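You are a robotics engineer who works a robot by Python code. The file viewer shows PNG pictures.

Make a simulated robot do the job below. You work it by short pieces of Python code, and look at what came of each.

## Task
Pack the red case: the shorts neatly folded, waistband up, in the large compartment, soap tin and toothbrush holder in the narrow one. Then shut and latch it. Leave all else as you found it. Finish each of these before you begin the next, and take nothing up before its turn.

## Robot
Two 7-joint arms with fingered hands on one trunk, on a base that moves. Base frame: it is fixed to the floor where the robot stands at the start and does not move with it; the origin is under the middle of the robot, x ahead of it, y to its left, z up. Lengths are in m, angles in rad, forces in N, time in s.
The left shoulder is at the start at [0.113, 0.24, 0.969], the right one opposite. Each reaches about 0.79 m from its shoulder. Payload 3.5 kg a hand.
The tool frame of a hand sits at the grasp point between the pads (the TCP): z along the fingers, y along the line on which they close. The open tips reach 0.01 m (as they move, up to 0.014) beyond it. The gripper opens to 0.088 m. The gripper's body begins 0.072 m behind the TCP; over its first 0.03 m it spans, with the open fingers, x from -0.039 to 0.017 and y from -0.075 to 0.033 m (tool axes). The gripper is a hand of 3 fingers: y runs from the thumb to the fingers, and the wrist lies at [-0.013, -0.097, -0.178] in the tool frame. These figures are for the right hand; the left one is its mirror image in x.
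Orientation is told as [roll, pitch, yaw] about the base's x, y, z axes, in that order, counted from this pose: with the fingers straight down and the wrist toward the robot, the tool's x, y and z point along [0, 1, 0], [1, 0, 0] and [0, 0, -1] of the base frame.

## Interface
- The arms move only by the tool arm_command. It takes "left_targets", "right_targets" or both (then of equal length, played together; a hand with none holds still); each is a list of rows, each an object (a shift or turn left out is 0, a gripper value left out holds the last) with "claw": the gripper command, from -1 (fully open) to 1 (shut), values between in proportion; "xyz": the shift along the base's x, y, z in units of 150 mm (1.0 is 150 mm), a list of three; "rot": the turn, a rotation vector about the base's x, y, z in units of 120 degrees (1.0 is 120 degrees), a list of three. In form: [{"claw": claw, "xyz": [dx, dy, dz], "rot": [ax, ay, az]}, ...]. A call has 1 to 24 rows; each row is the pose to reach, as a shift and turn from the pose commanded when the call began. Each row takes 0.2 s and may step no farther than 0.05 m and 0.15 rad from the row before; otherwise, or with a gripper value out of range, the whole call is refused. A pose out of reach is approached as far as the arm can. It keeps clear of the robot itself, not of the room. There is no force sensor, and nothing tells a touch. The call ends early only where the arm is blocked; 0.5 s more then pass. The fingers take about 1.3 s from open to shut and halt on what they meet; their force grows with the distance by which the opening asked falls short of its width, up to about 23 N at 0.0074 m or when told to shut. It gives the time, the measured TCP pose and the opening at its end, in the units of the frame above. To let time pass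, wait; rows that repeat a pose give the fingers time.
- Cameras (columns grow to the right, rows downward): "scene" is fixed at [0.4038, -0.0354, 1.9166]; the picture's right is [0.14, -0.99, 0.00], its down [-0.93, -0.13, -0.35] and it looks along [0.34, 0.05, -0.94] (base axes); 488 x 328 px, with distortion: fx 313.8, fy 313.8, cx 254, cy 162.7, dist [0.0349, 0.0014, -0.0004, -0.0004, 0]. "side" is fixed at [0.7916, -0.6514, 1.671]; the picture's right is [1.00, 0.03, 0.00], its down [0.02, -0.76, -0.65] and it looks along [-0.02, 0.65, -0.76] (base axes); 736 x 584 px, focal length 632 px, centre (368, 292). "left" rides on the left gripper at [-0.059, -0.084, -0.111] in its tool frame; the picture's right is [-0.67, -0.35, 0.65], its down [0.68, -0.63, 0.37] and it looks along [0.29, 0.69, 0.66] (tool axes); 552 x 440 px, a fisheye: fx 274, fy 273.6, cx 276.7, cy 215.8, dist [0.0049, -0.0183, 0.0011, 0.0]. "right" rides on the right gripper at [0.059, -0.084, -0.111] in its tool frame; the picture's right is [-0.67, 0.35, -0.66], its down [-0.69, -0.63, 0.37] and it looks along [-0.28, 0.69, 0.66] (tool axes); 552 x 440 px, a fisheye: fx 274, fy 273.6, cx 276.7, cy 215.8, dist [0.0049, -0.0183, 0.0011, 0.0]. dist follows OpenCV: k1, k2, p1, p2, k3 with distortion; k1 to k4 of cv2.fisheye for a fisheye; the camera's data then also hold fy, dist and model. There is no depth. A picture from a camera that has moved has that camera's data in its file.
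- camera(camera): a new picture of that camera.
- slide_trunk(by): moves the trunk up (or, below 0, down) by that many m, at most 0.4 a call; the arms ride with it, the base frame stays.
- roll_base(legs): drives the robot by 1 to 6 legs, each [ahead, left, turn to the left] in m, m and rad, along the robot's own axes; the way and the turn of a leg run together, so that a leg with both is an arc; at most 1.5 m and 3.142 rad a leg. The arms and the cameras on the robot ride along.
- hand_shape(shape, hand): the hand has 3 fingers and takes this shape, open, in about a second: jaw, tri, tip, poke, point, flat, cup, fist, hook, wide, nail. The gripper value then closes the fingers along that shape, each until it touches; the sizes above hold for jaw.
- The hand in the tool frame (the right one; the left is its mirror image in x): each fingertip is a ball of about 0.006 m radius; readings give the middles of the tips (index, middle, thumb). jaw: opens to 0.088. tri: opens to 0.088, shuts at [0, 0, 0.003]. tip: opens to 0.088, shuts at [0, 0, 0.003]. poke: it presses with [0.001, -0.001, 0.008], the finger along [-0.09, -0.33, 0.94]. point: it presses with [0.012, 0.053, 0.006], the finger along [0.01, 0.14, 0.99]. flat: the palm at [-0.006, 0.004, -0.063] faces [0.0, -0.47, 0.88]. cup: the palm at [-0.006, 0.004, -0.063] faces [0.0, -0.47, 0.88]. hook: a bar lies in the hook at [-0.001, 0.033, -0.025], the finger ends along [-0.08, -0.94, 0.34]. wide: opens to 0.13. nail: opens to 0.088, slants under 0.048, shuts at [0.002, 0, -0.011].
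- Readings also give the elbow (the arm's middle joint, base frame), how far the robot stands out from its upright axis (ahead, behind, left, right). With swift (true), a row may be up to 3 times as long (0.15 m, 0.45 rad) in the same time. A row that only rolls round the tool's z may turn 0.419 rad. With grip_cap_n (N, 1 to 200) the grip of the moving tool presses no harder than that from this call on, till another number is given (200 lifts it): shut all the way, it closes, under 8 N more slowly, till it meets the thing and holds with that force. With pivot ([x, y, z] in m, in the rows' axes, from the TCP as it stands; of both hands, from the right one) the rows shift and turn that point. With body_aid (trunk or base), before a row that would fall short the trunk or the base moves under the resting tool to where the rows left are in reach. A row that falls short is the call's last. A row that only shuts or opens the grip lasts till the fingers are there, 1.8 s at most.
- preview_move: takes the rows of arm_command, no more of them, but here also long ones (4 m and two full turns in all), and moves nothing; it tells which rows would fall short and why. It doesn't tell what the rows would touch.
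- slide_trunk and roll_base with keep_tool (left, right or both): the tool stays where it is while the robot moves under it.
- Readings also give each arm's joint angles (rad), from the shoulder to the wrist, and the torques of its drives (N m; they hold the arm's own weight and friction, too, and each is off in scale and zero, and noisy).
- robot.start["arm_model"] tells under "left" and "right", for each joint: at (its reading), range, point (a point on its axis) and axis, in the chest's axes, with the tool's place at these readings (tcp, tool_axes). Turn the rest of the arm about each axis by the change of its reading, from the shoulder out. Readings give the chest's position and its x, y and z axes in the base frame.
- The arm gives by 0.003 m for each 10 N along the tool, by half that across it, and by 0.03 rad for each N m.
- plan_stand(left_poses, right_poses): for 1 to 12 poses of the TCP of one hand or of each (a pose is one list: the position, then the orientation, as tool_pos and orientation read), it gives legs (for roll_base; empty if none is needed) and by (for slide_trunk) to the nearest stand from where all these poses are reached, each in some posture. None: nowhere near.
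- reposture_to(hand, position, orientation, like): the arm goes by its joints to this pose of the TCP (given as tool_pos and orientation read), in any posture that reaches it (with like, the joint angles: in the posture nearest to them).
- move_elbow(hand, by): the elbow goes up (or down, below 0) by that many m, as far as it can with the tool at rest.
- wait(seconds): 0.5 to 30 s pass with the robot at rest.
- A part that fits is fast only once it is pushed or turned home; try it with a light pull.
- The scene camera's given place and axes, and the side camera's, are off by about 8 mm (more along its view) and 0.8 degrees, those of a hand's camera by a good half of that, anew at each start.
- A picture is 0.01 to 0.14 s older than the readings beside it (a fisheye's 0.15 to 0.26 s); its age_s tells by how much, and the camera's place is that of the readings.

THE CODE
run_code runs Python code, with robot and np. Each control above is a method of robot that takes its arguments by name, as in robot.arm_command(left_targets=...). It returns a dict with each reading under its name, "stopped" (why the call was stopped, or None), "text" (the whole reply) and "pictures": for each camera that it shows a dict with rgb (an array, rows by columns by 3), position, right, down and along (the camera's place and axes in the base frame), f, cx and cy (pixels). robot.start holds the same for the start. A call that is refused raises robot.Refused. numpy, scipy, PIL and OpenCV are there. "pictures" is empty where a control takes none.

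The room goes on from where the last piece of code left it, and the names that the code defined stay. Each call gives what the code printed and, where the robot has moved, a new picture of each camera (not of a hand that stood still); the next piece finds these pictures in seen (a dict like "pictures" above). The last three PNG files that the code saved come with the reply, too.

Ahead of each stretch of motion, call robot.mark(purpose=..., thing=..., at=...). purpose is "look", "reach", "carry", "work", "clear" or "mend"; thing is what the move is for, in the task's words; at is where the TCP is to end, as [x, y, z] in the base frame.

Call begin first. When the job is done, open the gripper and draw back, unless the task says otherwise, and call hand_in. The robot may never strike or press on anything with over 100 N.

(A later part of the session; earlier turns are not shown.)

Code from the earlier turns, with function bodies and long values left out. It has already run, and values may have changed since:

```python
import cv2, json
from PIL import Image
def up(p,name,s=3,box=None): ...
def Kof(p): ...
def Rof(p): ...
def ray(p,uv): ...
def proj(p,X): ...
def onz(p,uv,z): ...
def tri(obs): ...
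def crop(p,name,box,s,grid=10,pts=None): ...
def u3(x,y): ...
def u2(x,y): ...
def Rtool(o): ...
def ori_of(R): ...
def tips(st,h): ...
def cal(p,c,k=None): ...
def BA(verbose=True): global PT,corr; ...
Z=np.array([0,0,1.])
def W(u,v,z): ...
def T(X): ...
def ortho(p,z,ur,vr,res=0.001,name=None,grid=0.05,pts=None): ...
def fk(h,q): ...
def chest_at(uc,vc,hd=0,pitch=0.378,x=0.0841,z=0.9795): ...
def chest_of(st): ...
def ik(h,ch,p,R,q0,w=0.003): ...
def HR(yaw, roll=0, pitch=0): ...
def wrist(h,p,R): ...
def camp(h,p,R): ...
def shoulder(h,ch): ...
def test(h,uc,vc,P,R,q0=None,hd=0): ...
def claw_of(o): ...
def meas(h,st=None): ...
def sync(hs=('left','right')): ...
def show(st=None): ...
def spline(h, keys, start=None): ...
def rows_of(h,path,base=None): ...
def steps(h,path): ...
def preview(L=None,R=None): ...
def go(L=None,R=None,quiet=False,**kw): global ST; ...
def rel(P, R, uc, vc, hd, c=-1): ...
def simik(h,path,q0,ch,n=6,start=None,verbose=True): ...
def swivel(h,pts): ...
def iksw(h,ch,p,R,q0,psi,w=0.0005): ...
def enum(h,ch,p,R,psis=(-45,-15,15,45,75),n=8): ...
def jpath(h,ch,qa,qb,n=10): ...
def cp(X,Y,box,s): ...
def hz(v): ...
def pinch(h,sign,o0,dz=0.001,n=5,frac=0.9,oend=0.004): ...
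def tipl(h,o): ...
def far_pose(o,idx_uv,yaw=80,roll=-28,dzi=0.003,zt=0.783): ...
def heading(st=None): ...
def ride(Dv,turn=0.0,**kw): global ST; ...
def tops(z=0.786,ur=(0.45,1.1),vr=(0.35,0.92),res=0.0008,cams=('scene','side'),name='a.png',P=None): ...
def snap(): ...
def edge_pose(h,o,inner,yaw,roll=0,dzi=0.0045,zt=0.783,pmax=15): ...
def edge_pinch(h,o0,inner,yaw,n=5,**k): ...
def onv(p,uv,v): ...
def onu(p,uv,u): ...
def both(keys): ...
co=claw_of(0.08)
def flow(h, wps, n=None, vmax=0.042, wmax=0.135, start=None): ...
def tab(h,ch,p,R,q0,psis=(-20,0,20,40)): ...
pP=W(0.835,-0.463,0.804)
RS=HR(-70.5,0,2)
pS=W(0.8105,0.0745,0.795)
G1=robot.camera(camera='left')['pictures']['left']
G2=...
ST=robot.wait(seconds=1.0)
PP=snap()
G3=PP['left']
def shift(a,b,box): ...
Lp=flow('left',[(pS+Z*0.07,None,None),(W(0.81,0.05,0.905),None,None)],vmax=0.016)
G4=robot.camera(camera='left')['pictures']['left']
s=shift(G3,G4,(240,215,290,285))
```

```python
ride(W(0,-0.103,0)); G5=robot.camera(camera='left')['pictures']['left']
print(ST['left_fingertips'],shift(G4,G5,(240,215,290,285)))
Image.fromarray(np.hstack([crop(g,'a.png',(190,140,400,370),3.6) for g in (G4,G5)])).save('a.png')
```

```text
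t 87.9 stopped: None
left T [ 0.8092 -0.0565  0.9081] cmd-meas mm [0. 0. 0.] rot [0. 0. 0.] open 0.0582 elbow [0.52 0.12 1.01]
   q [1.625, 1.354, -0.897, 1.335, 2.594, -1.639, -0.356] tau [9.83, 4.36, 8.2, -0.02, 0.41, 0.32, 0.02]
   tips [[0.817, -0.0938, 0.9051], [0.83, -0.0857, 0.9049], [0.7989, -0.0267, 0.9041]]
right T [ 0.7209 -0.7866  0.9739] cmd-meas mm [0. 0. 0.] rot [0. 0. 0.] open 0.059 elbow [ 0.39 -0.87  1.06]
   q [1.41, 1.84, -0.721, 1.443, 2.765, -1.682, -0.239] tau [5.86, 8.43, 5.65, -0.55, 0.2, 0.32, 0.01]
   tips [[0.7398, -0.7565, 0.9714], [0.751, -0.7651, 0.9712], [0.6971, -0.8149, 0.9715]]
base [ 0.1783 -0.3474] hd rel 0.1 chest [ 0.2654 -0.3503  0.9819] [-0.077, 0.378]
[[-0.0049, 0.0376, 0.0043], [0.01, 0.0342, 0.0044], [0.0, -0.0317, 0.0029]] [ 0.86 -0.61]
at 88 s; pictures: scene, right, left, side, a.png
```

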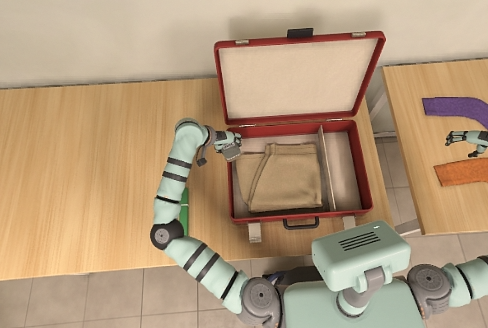

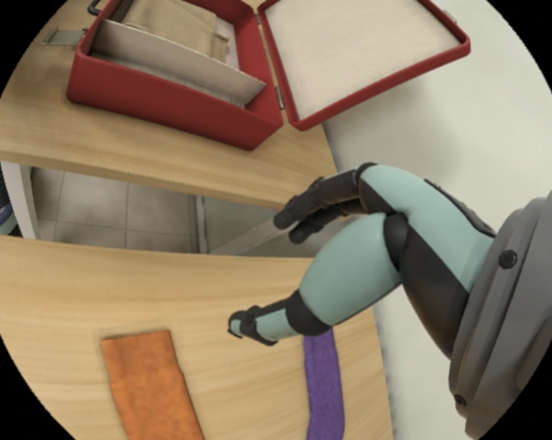

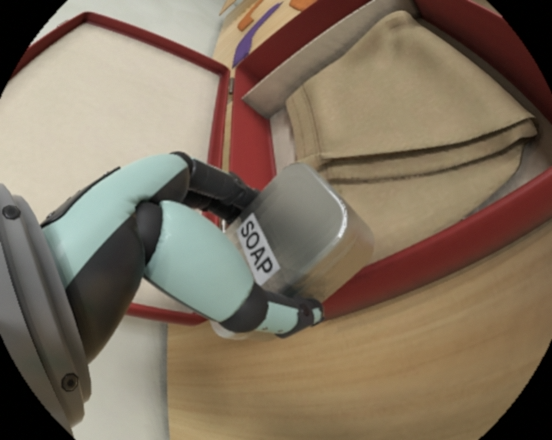

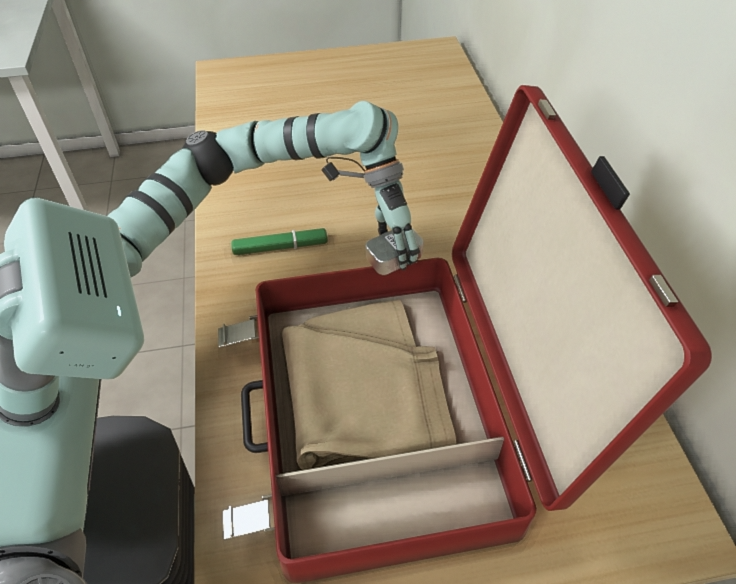

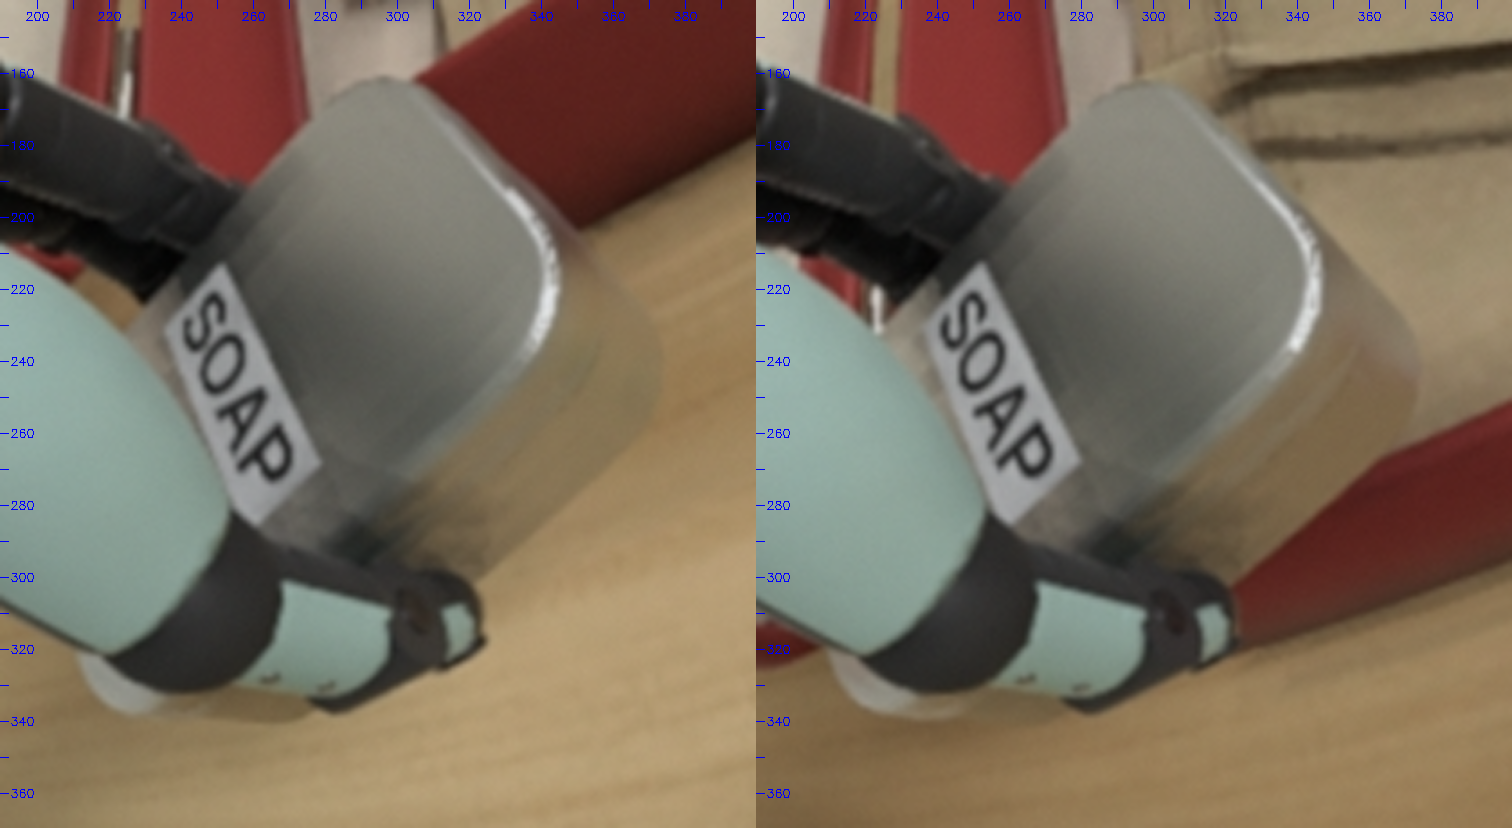

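```python
RSp=HR(0,0,2); pP=W(0.832,-0.463,0.801)
Lp=flow('left',[(W(0.812,-0.25,0.915),HR(-36,0,2),None),(W(0.828,-0.43,0.91),None,None),(pP+Z*0.09,RSp,None)],vmax=0.028,wmax=0.09)
print(len(Lp),steps('left',Lp)); r=preview(Lp,None)
if 'fall short' not in r['text']:
    go(Lp,None); PP=snap(); print(ST['left_fingertips'],shift(G5,PP['left'],(240,215,290,285)))
    zt=ST['left_tool_pos'][2]+0.015
    Image.fromarray(np.hstack([ortho(cal(PP[c],c),zt,(0.74,0.92),(-0.55,-0.38),0.00035,grid=0.02) for c in ('left','scene','side')])).save('c.png')
```

```text
16 (np.float64(0.0276), 0.087)
every row is in reach
left fingertips at the last pose, as now bent (base frame): [[0.948, -0.277, 0.887], [0.941, -0.263, 0.889], [0.879, -0.287, 0.887]]
t 92.2 stopped: None
left T [ 0.8313 -0.462   0.8896] cmd-meas mm [ 0.7 -1.   1.4] rot [0.    0.004 0.003] open 0.0581 elbow [ 0.61 -0.18  1.06]
   q [2.22, 0.349, -1.438, 1.15, 1.686, -1.623, 1.827] tau [12.53, 3.97, 7.25, -1.3, -0.5, -0.03, 0.01]
   tips [[0.869, -0.467, 0.8868], [0.8656, -0.452, 0.8865], [0.7997, -0.4619, 0.8855]]
right T [ 0.7221 -0.7848  0.9756] cmd-meas mm [-1.2 -1.9 -1.7] rot [0.001 0.002 0.   ] open 0.059 elbow [ 0.39 -0.86  1.06]
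   q [1.414, 1.84, -0.719, 1.447, 2.763, -1.684, -0.234] tau [6.03, 8.05, 5.52, -0.75, 0.2, 0.34, -0.03]
   tips [[0.741, -0.7546, 0.9731], [0.7522, -0.7632, 0.973], [0.6983, -0.8131, 0.9732]]
base [ 0.1784 -0.3472] hd rel 0.1 chest [ 0.2658 -0.3503  0.9815] [-0.077, 0.378]
[[-0.0049, 0.0376, 0.0043], [0.01, 0.0342, 0.0044], [0.0, -0.0317, 0.0029]] [ 2.05 -0.7 ]
at 92 s; pictures: scene, left, side, c.png
```

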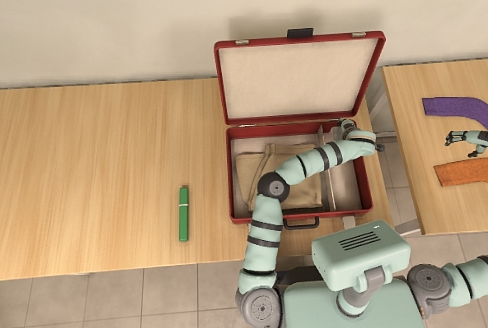

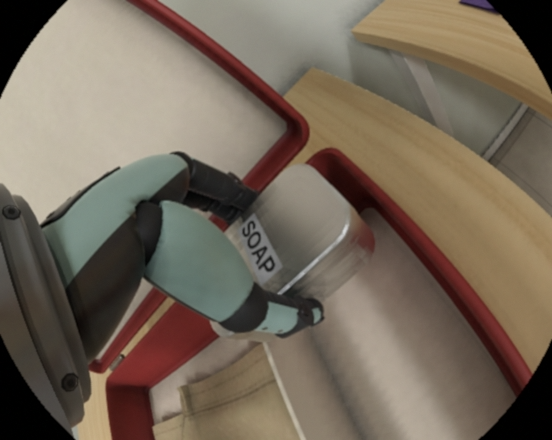

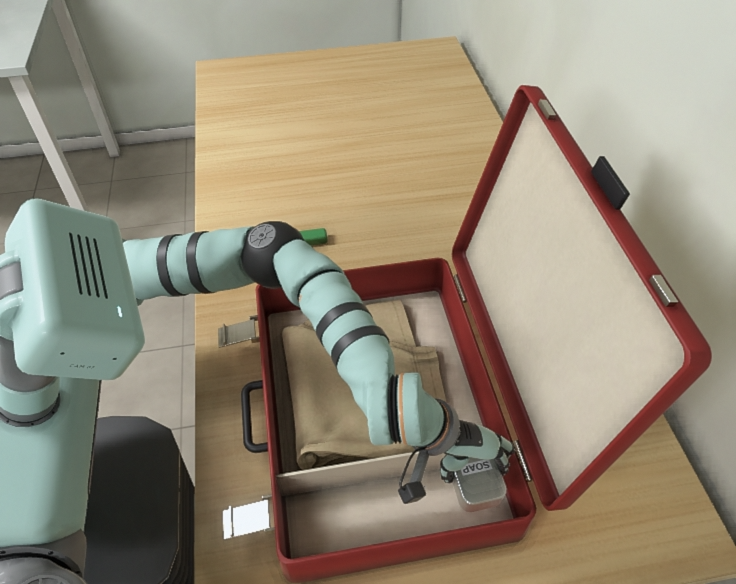

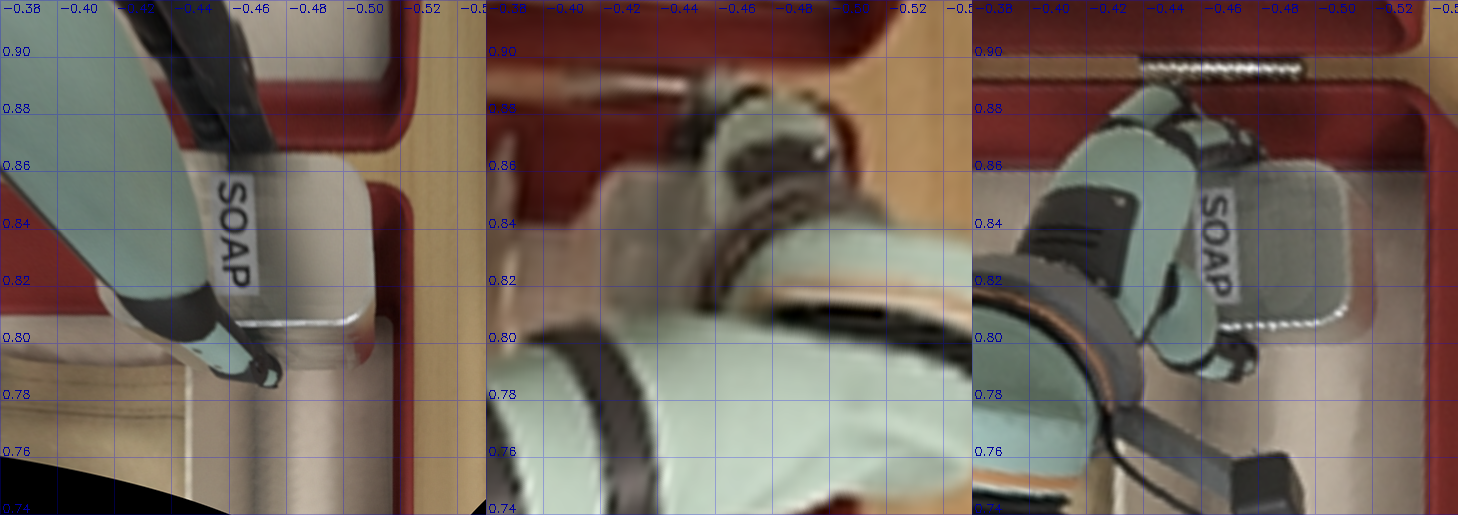

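```python
Image.fromarray(np.hstack([ortho(cal(PP[c],c),z,(0.68,0.93),(-0.55,-0.38),0.00045,grid=0.02) for c,z in (('left',0.846),('side',0.846),('left',0.864),('side',0.864))])).save('c.png')
```

```text
at 92 s; pictures: c.png
```

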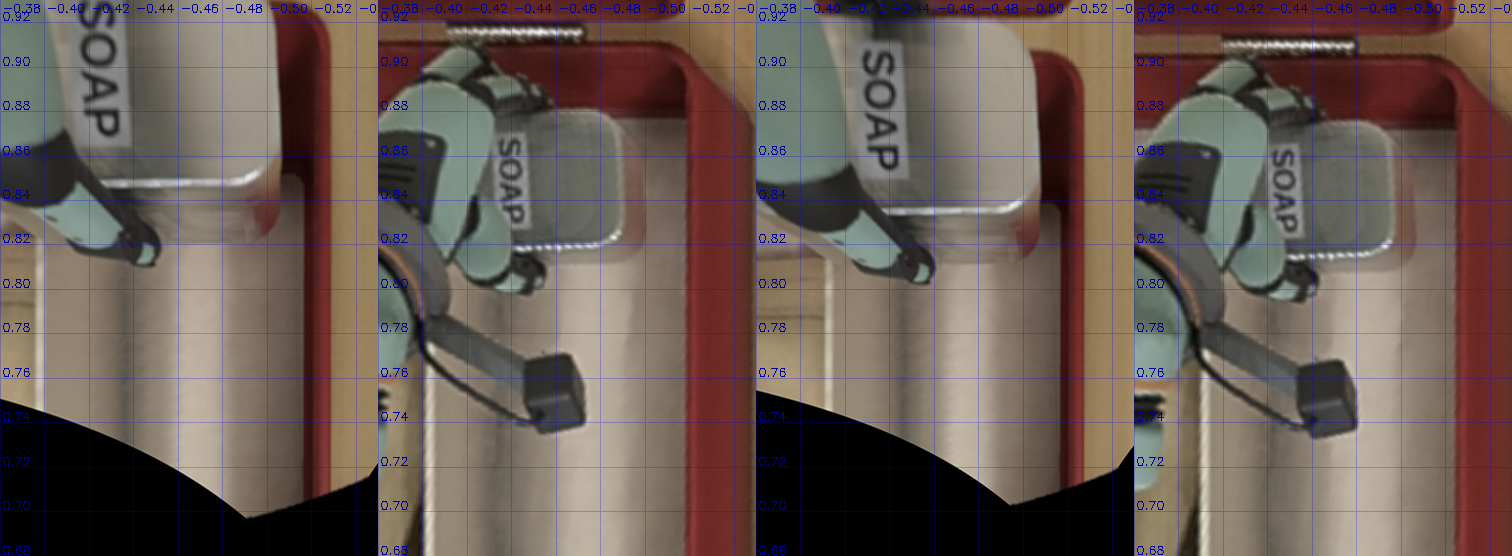

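```python
pP=W(0.831,-0.461,0.8015)
Lp=spline('left',[(2,pP+Z*0.06,None,None),(5,pP+Z*0.008,None,None),(7,pP,None,None)])
go(Lp,None); PP=snap(); print(ST['left_fingertips'])
Image.fromarray(np.hstack([crop(PP['left'],'a.png',(180,110,430,380),3.4),crop(PP['side'],'a.png',(420,430,540,532),9)])).save('a.png')
```

```text
t 93.8 stopped: None
left T [ 0.832  -0.4594  0.8015] cmd-meas mm [-1.  -1.6 -0. ] rot [0.    0.004 0.003] open 0.058 elbow [ 0.62 -0.18  1.02]
   q [2.089, 0.316, -1.527, 1.19, 1.518, -1.496, 1.894] tau [11.22, 2.6, 6.6, -0.85, -0.24, 0.01, -0.02]
   tips [[0.8708, -0.4647, 0.7983], [0.8664, -0.4494, 0.7984], [0.8004, -0.4593, 0.7974]]
right T [ 0.7219 -0.7847  0.9758] cmd-meas mm [-1.  -1.9 -1.9] rot [0.001 0.002 0.   ] open 0.059 elbow [ 0.39 -0.86  1.06]
   q [1.41, 1.84, -0.723, 1.449, 2.761, -1.679, -0.237] tau [5.43, 7.99, 5.49, -0.88, 0.14, 0.35, -0.01]
   tips [[0.7408, -0.7546, 0.9733], [0.752, -0.7632, 0.9732], [0.6981, -0.813, 0.9734]]
base [ 0.1784 -0.3472] hd rel 0.1 chest [ 0.2655 -0.3488  0.9806] [-0.077, 0.378]
[[-0.0052, 0.0387, 0.0047], [0.01, 0.0342, 0.0044], [0.0, -0.0317, 0.0029]]
at 94 s; pictures: scene, left, side, a.png
```

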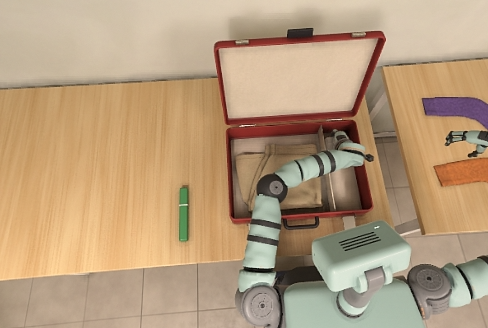

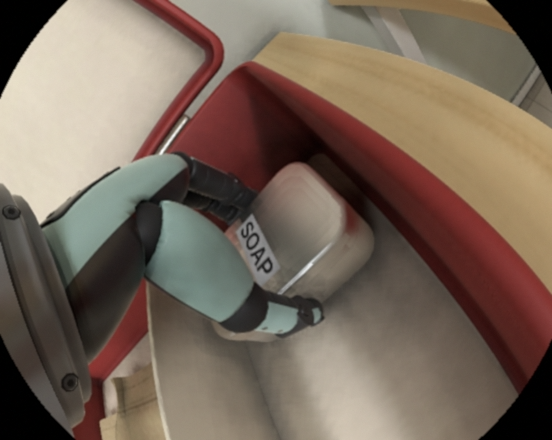

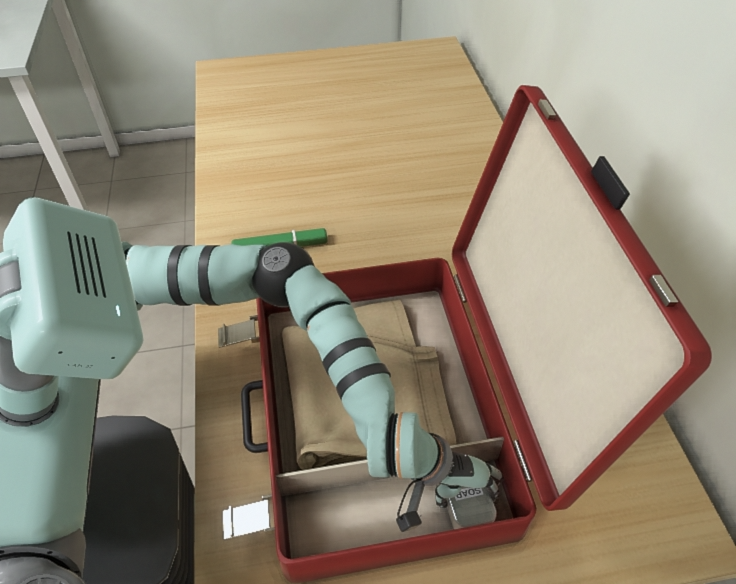

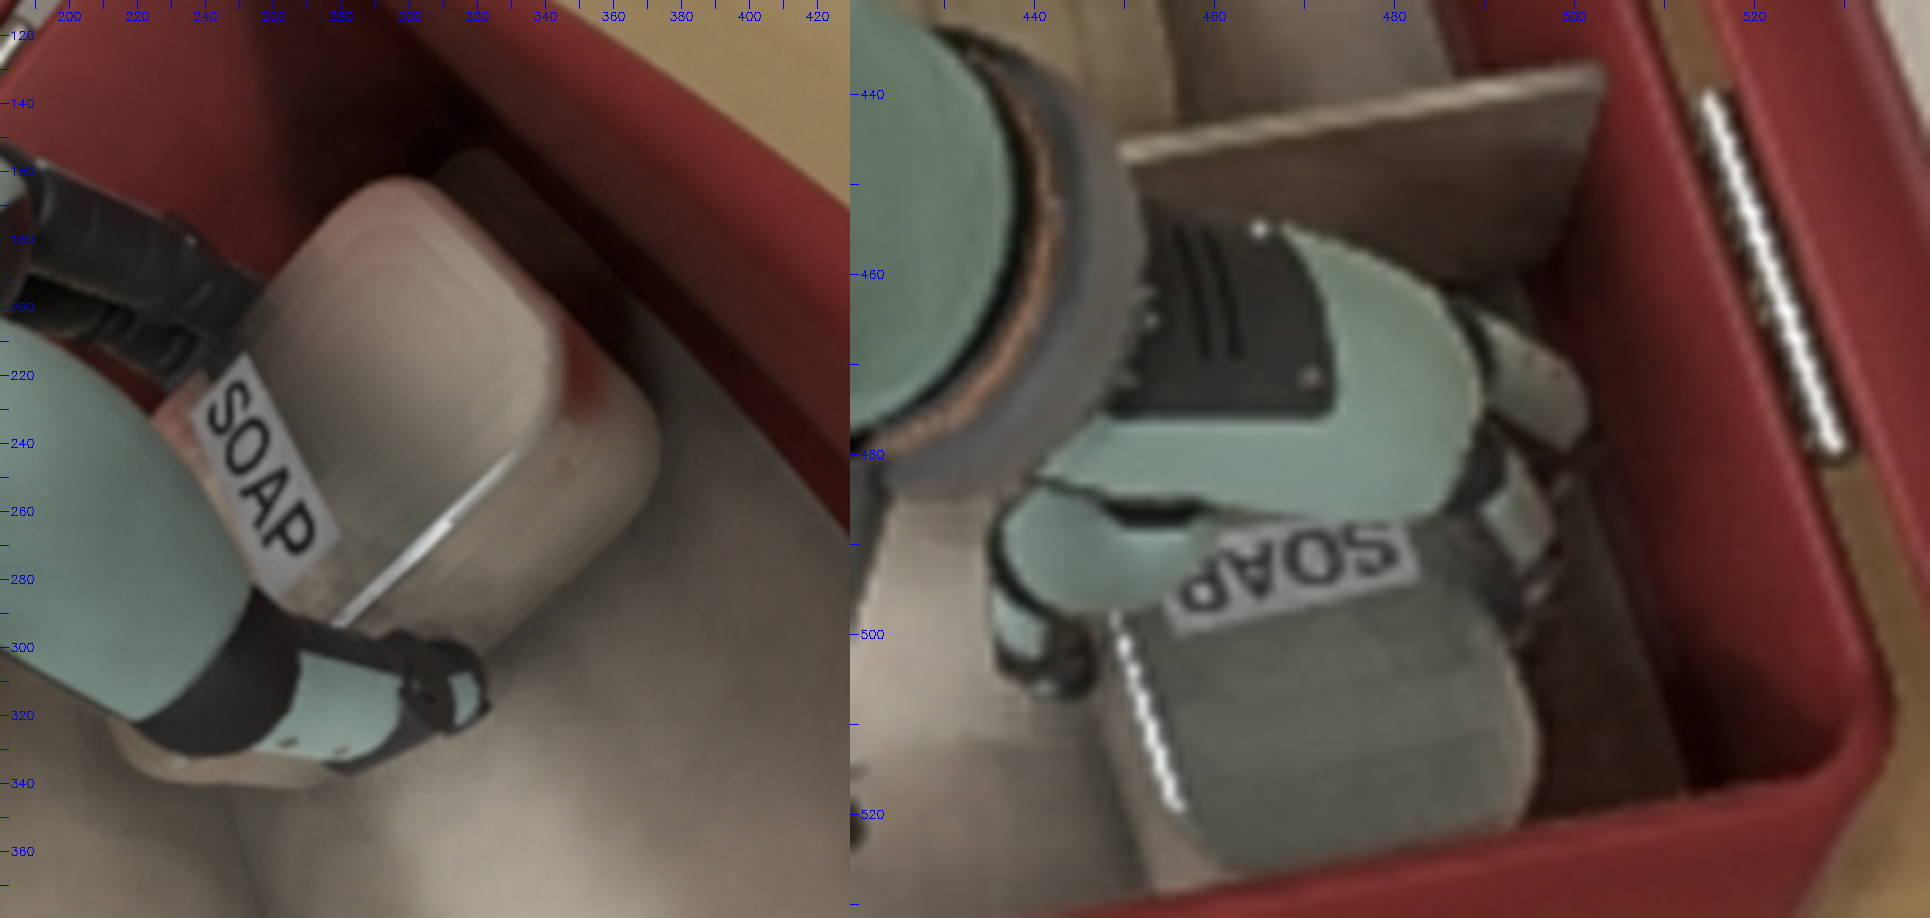

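```python
c7=claw_of(0.072)
Lp=spline('left',[(1,pP-Z*0.002,None,None)]); Lp+=[[Lp[-1][0],Lp[-1][1],c7]]*2
go(Lp,None); print(ST['left_fingertips'])
RH=HR(-90,15,1); pH=W(0.616,0.116,0.7945); c5=claw_of(0.05)
Lp=flow('left',[(pP+Z*0.075,RSp,c7),(W(0.81,-0.41,0.93),None,None),(W(0.75,-0.15,0.95),HR(-50,10,1),None),(W(0.635,0.09,0.89),None,None),(pH+Z*0.05,RH,c5)],vmax=0.047)
pQ=W(0.695,-0.466,0.799)
print(len(Lp),steps('left',Lp)); r=preview(Lp[1::2]+[Lp[-1],[pH,RH,1],[W(0.64,0.09,0.90),RH,1],[W(0.72,-0.15,0.92),RH,1],[pQ+Z*0.1,RH,1],[pQ,RH,1]],None)
```

```text
t 95.7 stopped: None
left T [ 0.8315 -0.46    0.7972] cmd-meas mm [-0.5 -1.   2.3] rot [0.    0.004 0.003] open 0.0725 elbow [ 0.62 -0.18  1.02]
   q [2.084, 0.314, -1.529, 1.19, 1.513, -1.492, 1.895] tau [12.01, 3.23, 6.93, -1.12, -0.39, -0.04, 0.01]
   tips [[0.8741, -0.4646, 0.7956], [0.8734, -0.4498, 0.7952], [0.7882, -0.4595, 0.7929]]
right T [ 0.722  -0.7848  0.9756] cmd-meas mm [-1.1 -1.8 -1.7] rot [0.001 0.002 0.   ] open 0.059 elbow [ 0.39 -0.87  1.06]
   q [1.41, 1.838, -0.723, 1.447, 2.761, -1.679, -0.237] tau [5.79, 8.03, 5.62, -0.59, 0.17, 0.31, 0.01]
   tips [[0.7409, -0.7547, 0.9731], [0.7521, -0.7633, 0.973], [0.6982, -0.8131, 0.9732]]
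base [ 0.1783 -0.3471] hd rel 0.1 chest [ 0.2655 -0.3489  0.9805] [-0.077, 0.378]
[[-0.0045, 0.0425, 0.0033], [0.0103, 0.0418, 0.0036], [0.0003, -0.0434, 0.0026]]
18 (np.float64(0.0447), 0.127)
every row is in reach
left fingertips at the last pose, as now bent (base frame): [[0.781, -0.355, 0.795], [0.795, -0.351, 0.799], [0.768, -0.27, 0.795]]
at 96 s; pictures: scene, left, side
```

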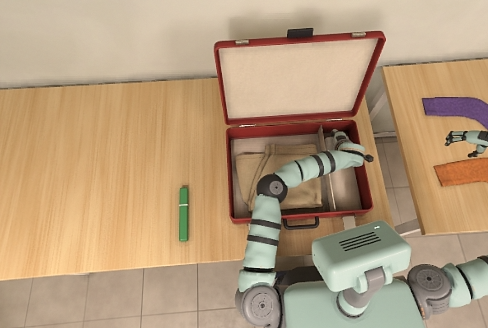

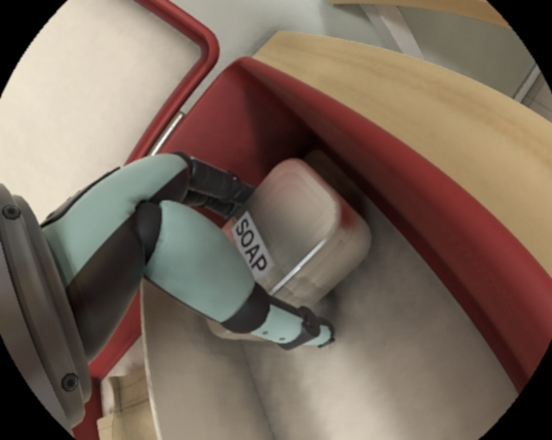

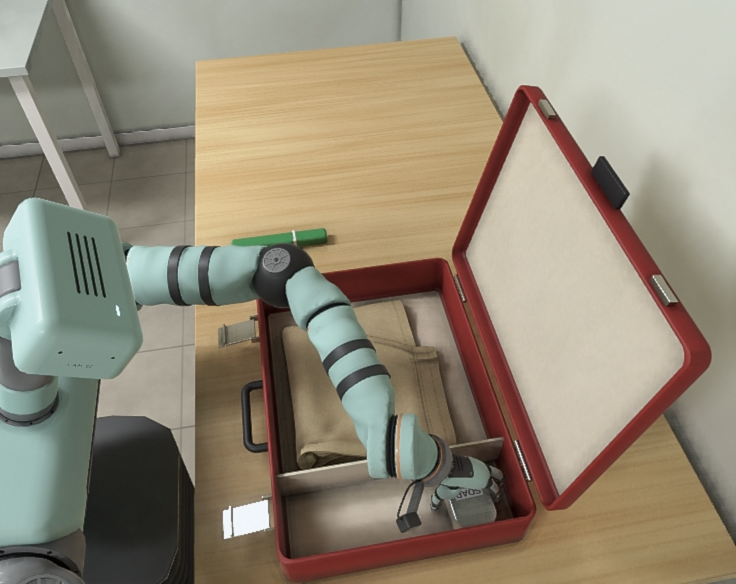

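```python
robot.mark(purpose='reach',thing='toothbrush holder',at=pH.tolist())
go(Lp,None); PP=snap()
Image.fromarray(np.hstack([ortho(cal(PP[c],c),0.802,(0.50,0.74),(0.05,0.19),0.0003,grid=0.02) for c in ('left','scene','side')])).save('c.png')
```

```text
t 100.5 stopped: None
left T [0.6129 0.1148 0.8444] cmd-meas mm [3.1 1.2 0.1] rot [-0.    -0.006 -0.003] open 0.0502 elbow [0.3  0.18 1.03]
   q [2.384, 2.206, -2.093, 1.758, 2.852, -1.587, -1.307] tau [2.45, -3.27, 7.72, -0.65, 0.41, 0.15, 0.02]
   tips [[0.6092, 0.0843, 0.8396], [0.622, 0.0834, 0.8446], [0.6136, 0.147, 0.8419]]
right T [ 0.7214 -0.7845  0.9764] cmd-meas mm [-0.5 -2.2 -2.5] rot [0.001 0.002 0.   ] open 0.059 elbow [ 0.39 -0.87  1.06]
   q [1.41, 1.834, -0.724, 1.44, 2.759, -1.681, -0.241] tau [5.85, 7.74, 5.61, -0.8, 0.19, 0.3, 0.01]
   tips [[0.7402, -0.7544, 0.9739], [0.7514, -0.763, 0.9738], [0.6975, -0.8128, 0.974]]
base [ 0.1784 -0.3472] hd rel 0.1 chest [ 0.2644 -0.347   0.9811] [-0.077, 0.378]
at 101 s; pictures: scene, left, side, c.png
```

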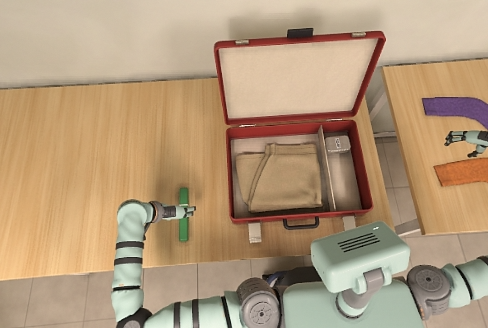

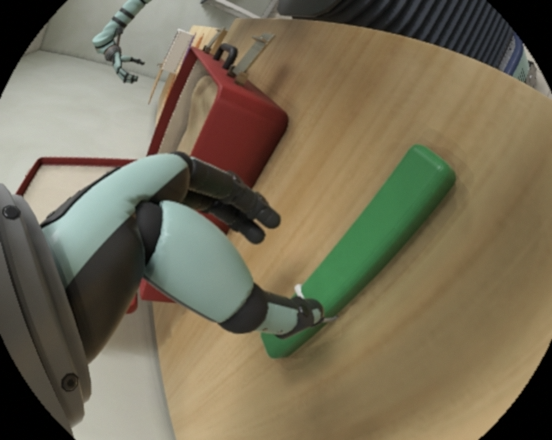

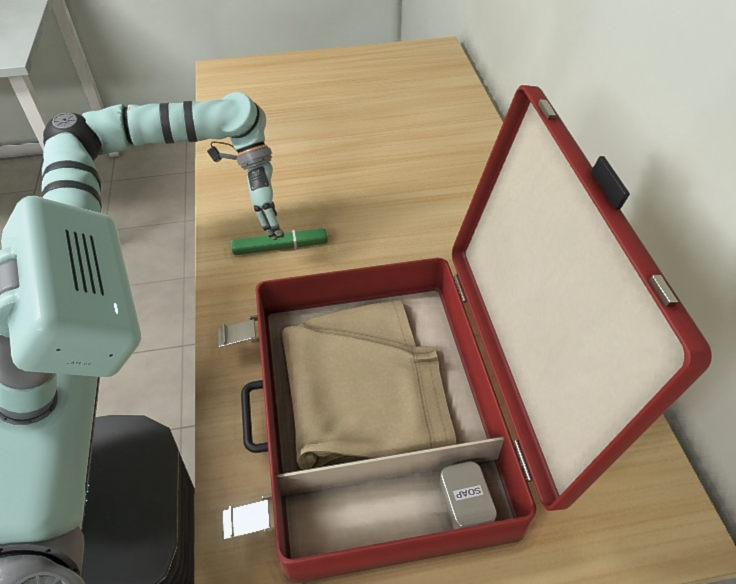

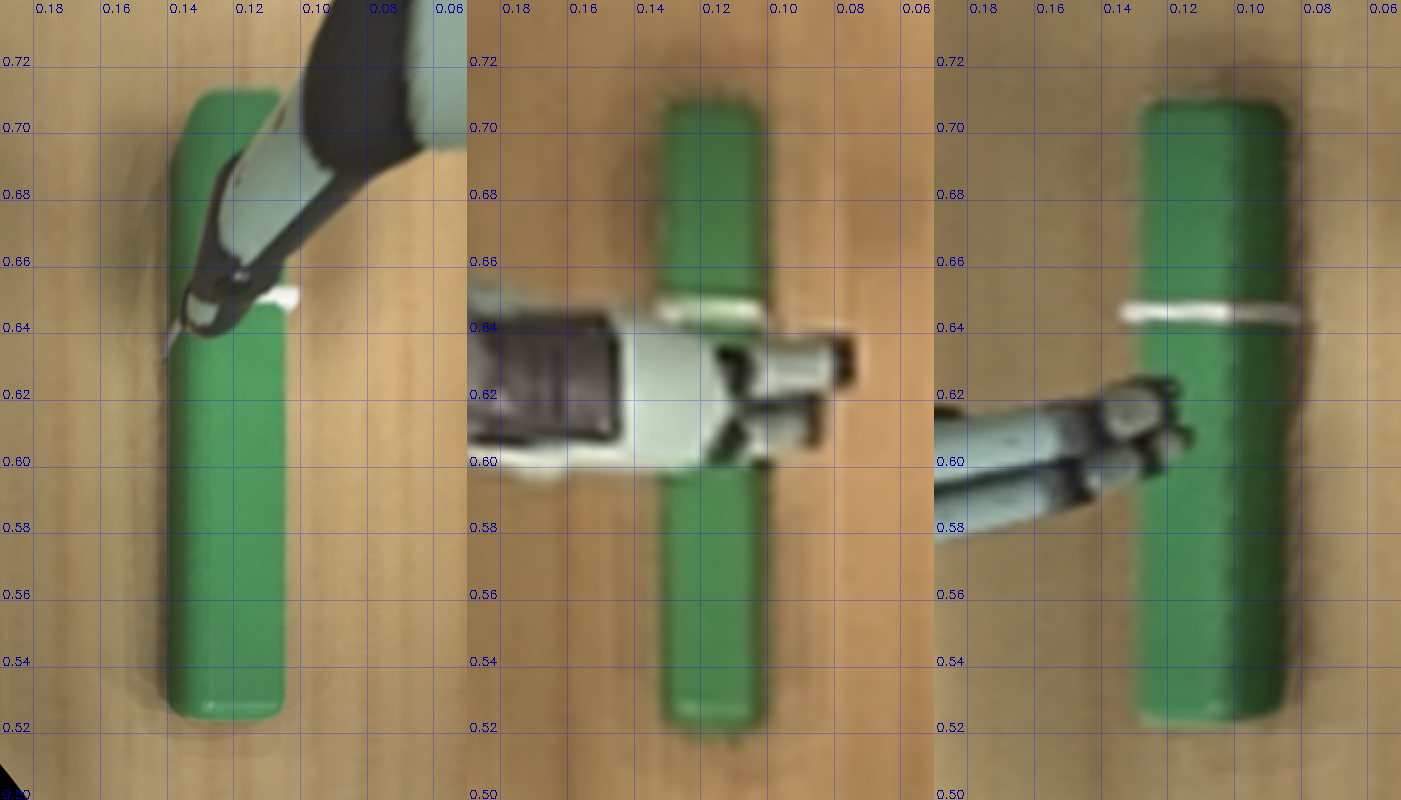

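```python
pH=W(0.618,0.1175,0.7935)
Lp=spline('left',[(2,pH+Z*0.016,None,None),(4,pH,None,None),(5,pH,None,1.0)])
go(Lp,None,grip_cap_n=8); print(ST['left_fingertips']); G1=robot.camera(camera='left')['pictures']['left']; SG=ST
if not ST['stopped'] and 0.022<ST['left_opening']<0.038:
    robot.mark(purpose='carry',thing='toothbrush holder',at=pQ.tolist())
    Lp=spline('left',[(3,pH+Z*0.025,None,None)])
    go(Lp,None); print(ST['left_fingertips']); G2=robot.camera(camera='left')['pictures']['left']
    Image.fromarray(np.hstack([crop(g,'a.png',(190,90,440,370),3) for g in (G1,G2)])).save('a.png')
```

```text
t 103.1 stopped: None
left T [0.6183 0.1158 0.7945] cmd-meas mm [-0.3  1.7 -1. ] rot [-0.    -0.006 -0.003] open 0.0262 elbow [0.3  0.18 1.04]
   q [2.349, 2.159, -2.244, 1.747, 2.826, -1.405, -1.506] tau [3.06, -3.08, 7.98, -0.77, 0.46, 0.09, 0.0]
   tips [[0.6141, 0.0991, 0.7907], [0.6279, 0.0978, 0.7942], [0.6188, 0.1375, 0.7926]]
right T [ 0.7215 -0.7844  0.9763] cmd-meas mm [-0.6 -2.2 -2.4] rot [0.001 0.002 0.   ] open 0.059 elbow [ 0.39 -0.87  1.06]
   q [1.41, 1.834, -0.724, 1.44, 2.759, -1.681, -0.241] tau [6.03, 8.09, 5.34, -0.47, 0.18, 0.33, -0.01]
   tips [[0.7404, -0.7543, 0.9738], [0.7515, -0.7629, 0.9737], [0.6977, -0.8127, 0.9739]]
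base [ 0.1784 -0.3472] hd rel 0.1 chest [ 0.2645 -0.3468  0.9811] [-0.077, 0.378]
[[-0.0051, 0.0166, 0.0029], [0.0091, 0.018, 0.003], [0.0002, -0.0218, 0.0016]]
t 104.2 stopped: None
left T [0.6159 0.1184 0.8192] cmd-meas mm [ 2.1 -0.9 -0.7] rot [-0.    -0.006 -0.003] open 0.0257 elbow [0.3  0.18 1.04]
   q [2.346, 2.18, -2.154, 1.749, 2.841, -1.492, -1.417] tau [2.41, -2.43, 8.22, -0.33, 0.46, 0.08, 0.0]
   tips [[0.6119, 0.1023, 0.8157], [0.6269, 0.1017, 0.8195], [0.6164, 0.1402, 0.8173]]
right T [ 0.7215 -0.7845  0.9763] cmd-meas mm [-0.6 -2.1 -2.4] rot [0.001 0.002 0.   ] open 0.059 elbow [ 0.39 -0.87  1.06]
   q [1.41, 1.834, -0.724, 1.44, 2.759, -1.681, -0.241] tau [5.88, 8.04, 5.63, -0.77, 0.23, 0.29, 0.01]
   tips [[0.7403, -0.7544, 0.9738], [0.7515, -0.763, 0.9737], [0.6976, -0.8128, 0.9739]]
base [ 0.1784 -0.3472] hd rel 0.1 chest [ 0.2645 -0.3469  0.9811] [-0.077, 0.378]
[[-0.0048, 0.0161, 0.0026], [0.0106, 0.0168, 0.0028], [0.0002, -0.0218, 0.0016]]
at 104 s; pictures: scene, left, side, a.png
```

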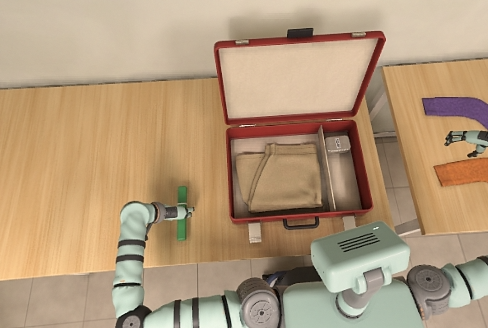

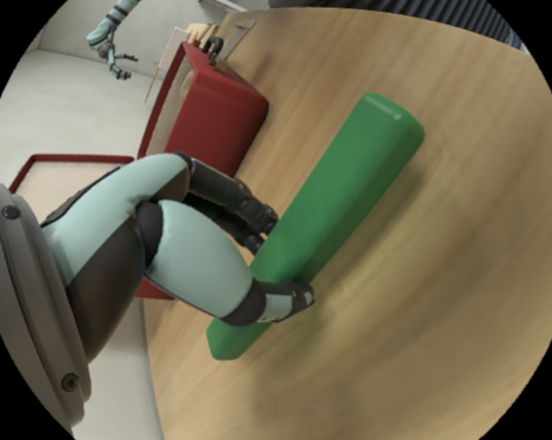

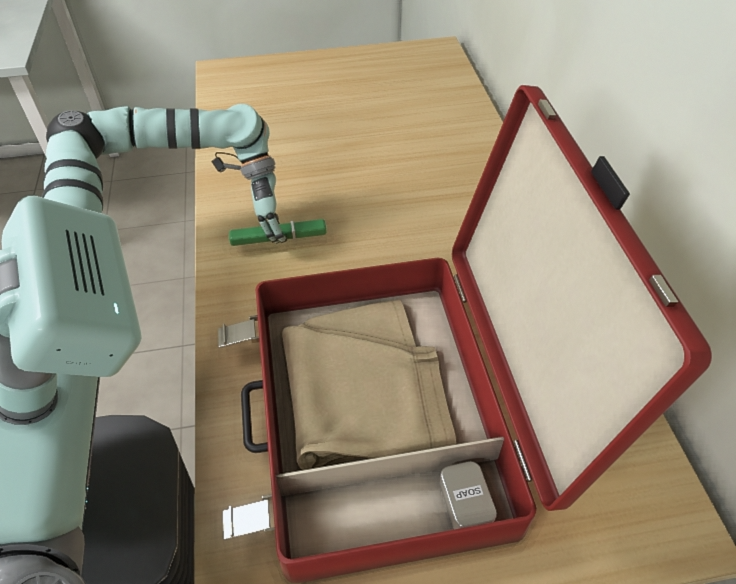

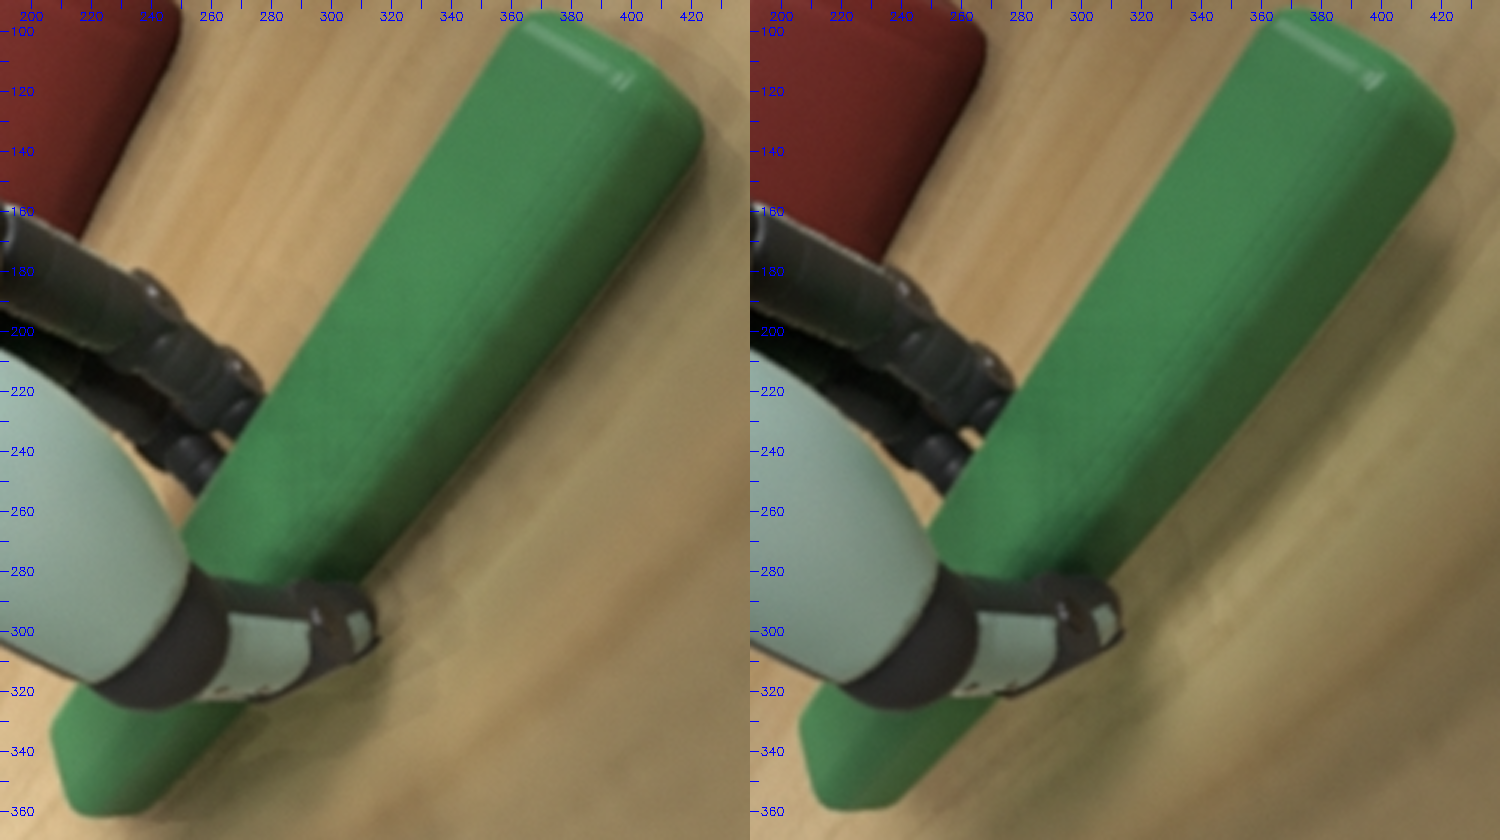

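```python
pQ=W(0.692,-0.467,0.7975)
Lp=flow('left',[(W(0.63,0.10,0.885),None,None),(W(0.71,-0.10,0.925),None,None),(W(0.71,-0.36,0.92),None,None),(pQ+Z*0.095,None,None)],vmax=0.034)
print(len(Lp),steps('left',Lp)); r=preview(Lp,None)
if 'fall short' not in r['text']:
    go(Lp,None); PP=snap(); print(ST['left_fingertips'])
    zt=ST['left_tool_pos'][2]+0.008
    Image.fromarray(np.hstack([ortho(cal(PP[c],c),zt,(0.56,0.84),(-0.55,-0.38),0.00035,grid=0.02) for c in ('left','scene','side')])).save('c.png')
```

```text
21 (np.float64(0.0333), 0.0)
every row is in reach
left fingertips at the last pose, as now bent (base frame): [[0.773, -0.33, 0.888], [0.787, -0.328, 0.892], [0.77, -0.293, 0.89]]
t 108.8 stopped: None
left T [ 0.6931 -0.4673  0.89  ] cmd-meas mm [-1.1  0.3  2.5] rot [-0.    -0.001 -0.002] open 0.025 elbow [ 0.56 -0.12  1.18]
   q [2.62, 0.634, -1.965, 1.738, 2.32, -0.449, -0.199] tau [9.53, 3.35, 6.27, -2.52, 0.11, 0.25, -0.03]
   tips [[0.6886, -0.4842, 0.8864], [0.7041, -0.484, 0.8903], [0.6925, -0.4461, 0.8866]]
right T [ 0.7209 -0.784   0.9758] cmd-meas mm [ 0.  -2.7 -1.9] rot [0.001 0.002 0.   ] open 0.059 elbow [ 0.39 -0.87  1.06]
   q [1.414, 1.838, -0.721, 1.447, 2.761, -1.684, -0.234] tau [5.74, 7.73, 5.47, -1.02, 0.18, 0.35, -0.07]
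   tips [[0.7397, -0.7538, 0.9733], [0.7509, -0.7624, 0.9732], [0.697, -0.8123, 0.9734]]
base [ 0.1784 -0.3472] hd rel 0.1 chest [ 0.2662 -0.3482  0.9809] [-0.077, 0.378]
[[-0.0053, 0.0169, 0.0026], [0.0106, 0.0168, 0.0028], [-0.0013, -0.0212, 0.0028]]
at 109 s; pictures: scene, left, side, c.png
```

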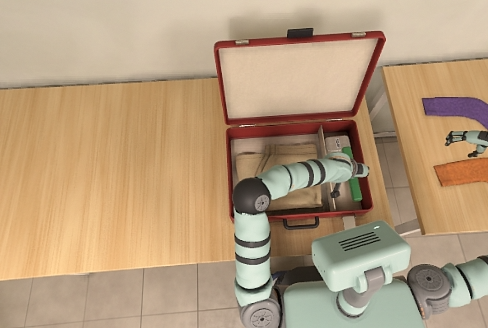

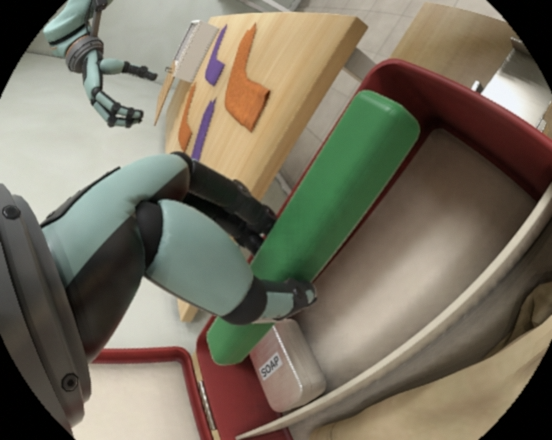

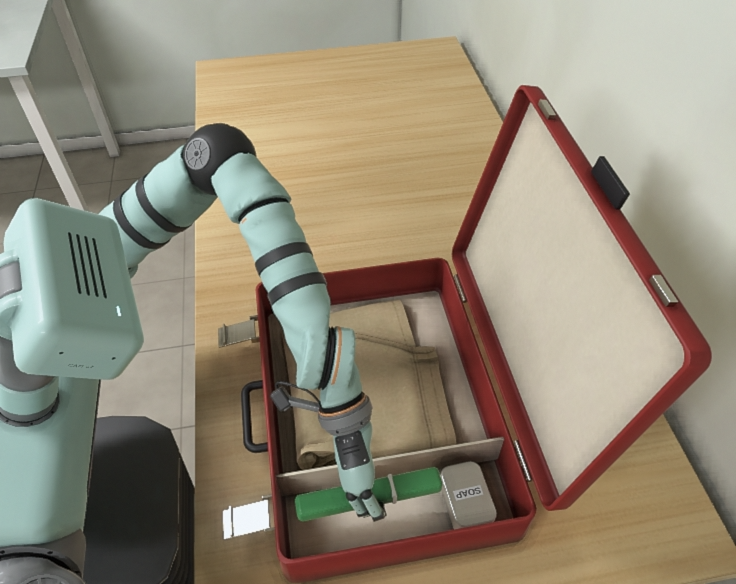

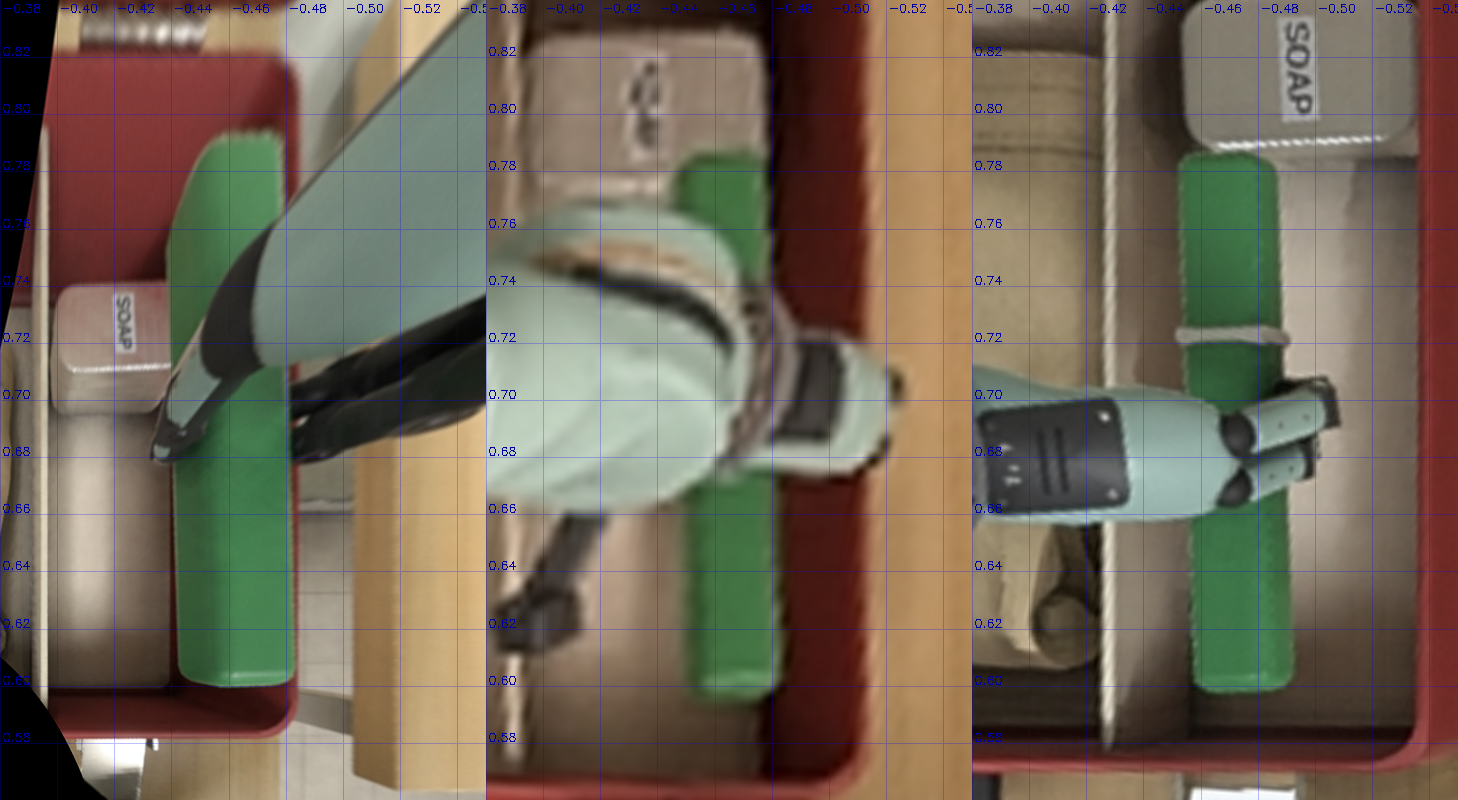

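```python
show()
P=snap()
from PIL import Image
for k in ['scene','side','left']:
    Image.fromarray(P[k]['rgb']).save(f'/tmp/{k}.png')
```

```text
t 108.8 stopped: None
left T [ 0.6931 -0.4673  0.89  ] cmd-meas mm [-1.1  0.3  2.5] rot [-0.    -0.001 -0.002] open 0.025 elbow [ 0.56 -0.12  1.18]
   q [2.62, 0.634, -1.965, 1.738, 2.32, -0.449, -0.199] tau [9.53, 3.35, 6.27, -2.52, 0.11, 0.25, -0.03]
   tips [[0.6886, -0.4842, 0.8864], [0.7041, -0.484, 0.8903], [0.6925, -0.4461, 0.8866]]
right T [ 0.7209 -0.784   0.9758] cmd-meas mm [ 0.  -2.7 -1.9] rot [0.001 0.002 0.   ] open 0.059 elbow [ 0.39 -0.87  1.06]
   q [1.414, 1.838, -0.721, 1.447, 2.761, -1.684, -0.234] tau [5.74, 7.73, 5.47, -1.02, 0.18, 0.35, -0.07]
   tips [[0.7397, -0.7538, 0.9733], [0.7509, -0.7624, 0.9732], [0.697, -0.8123, 0.9734]]
base [ 0.1784 -0.3472] hd rel 0.1 chest [ 0.2662 -0.3482  0.9809] [-0.077, 0.378]
at 109 s; pictures: scene.png, side.png, left.png
```

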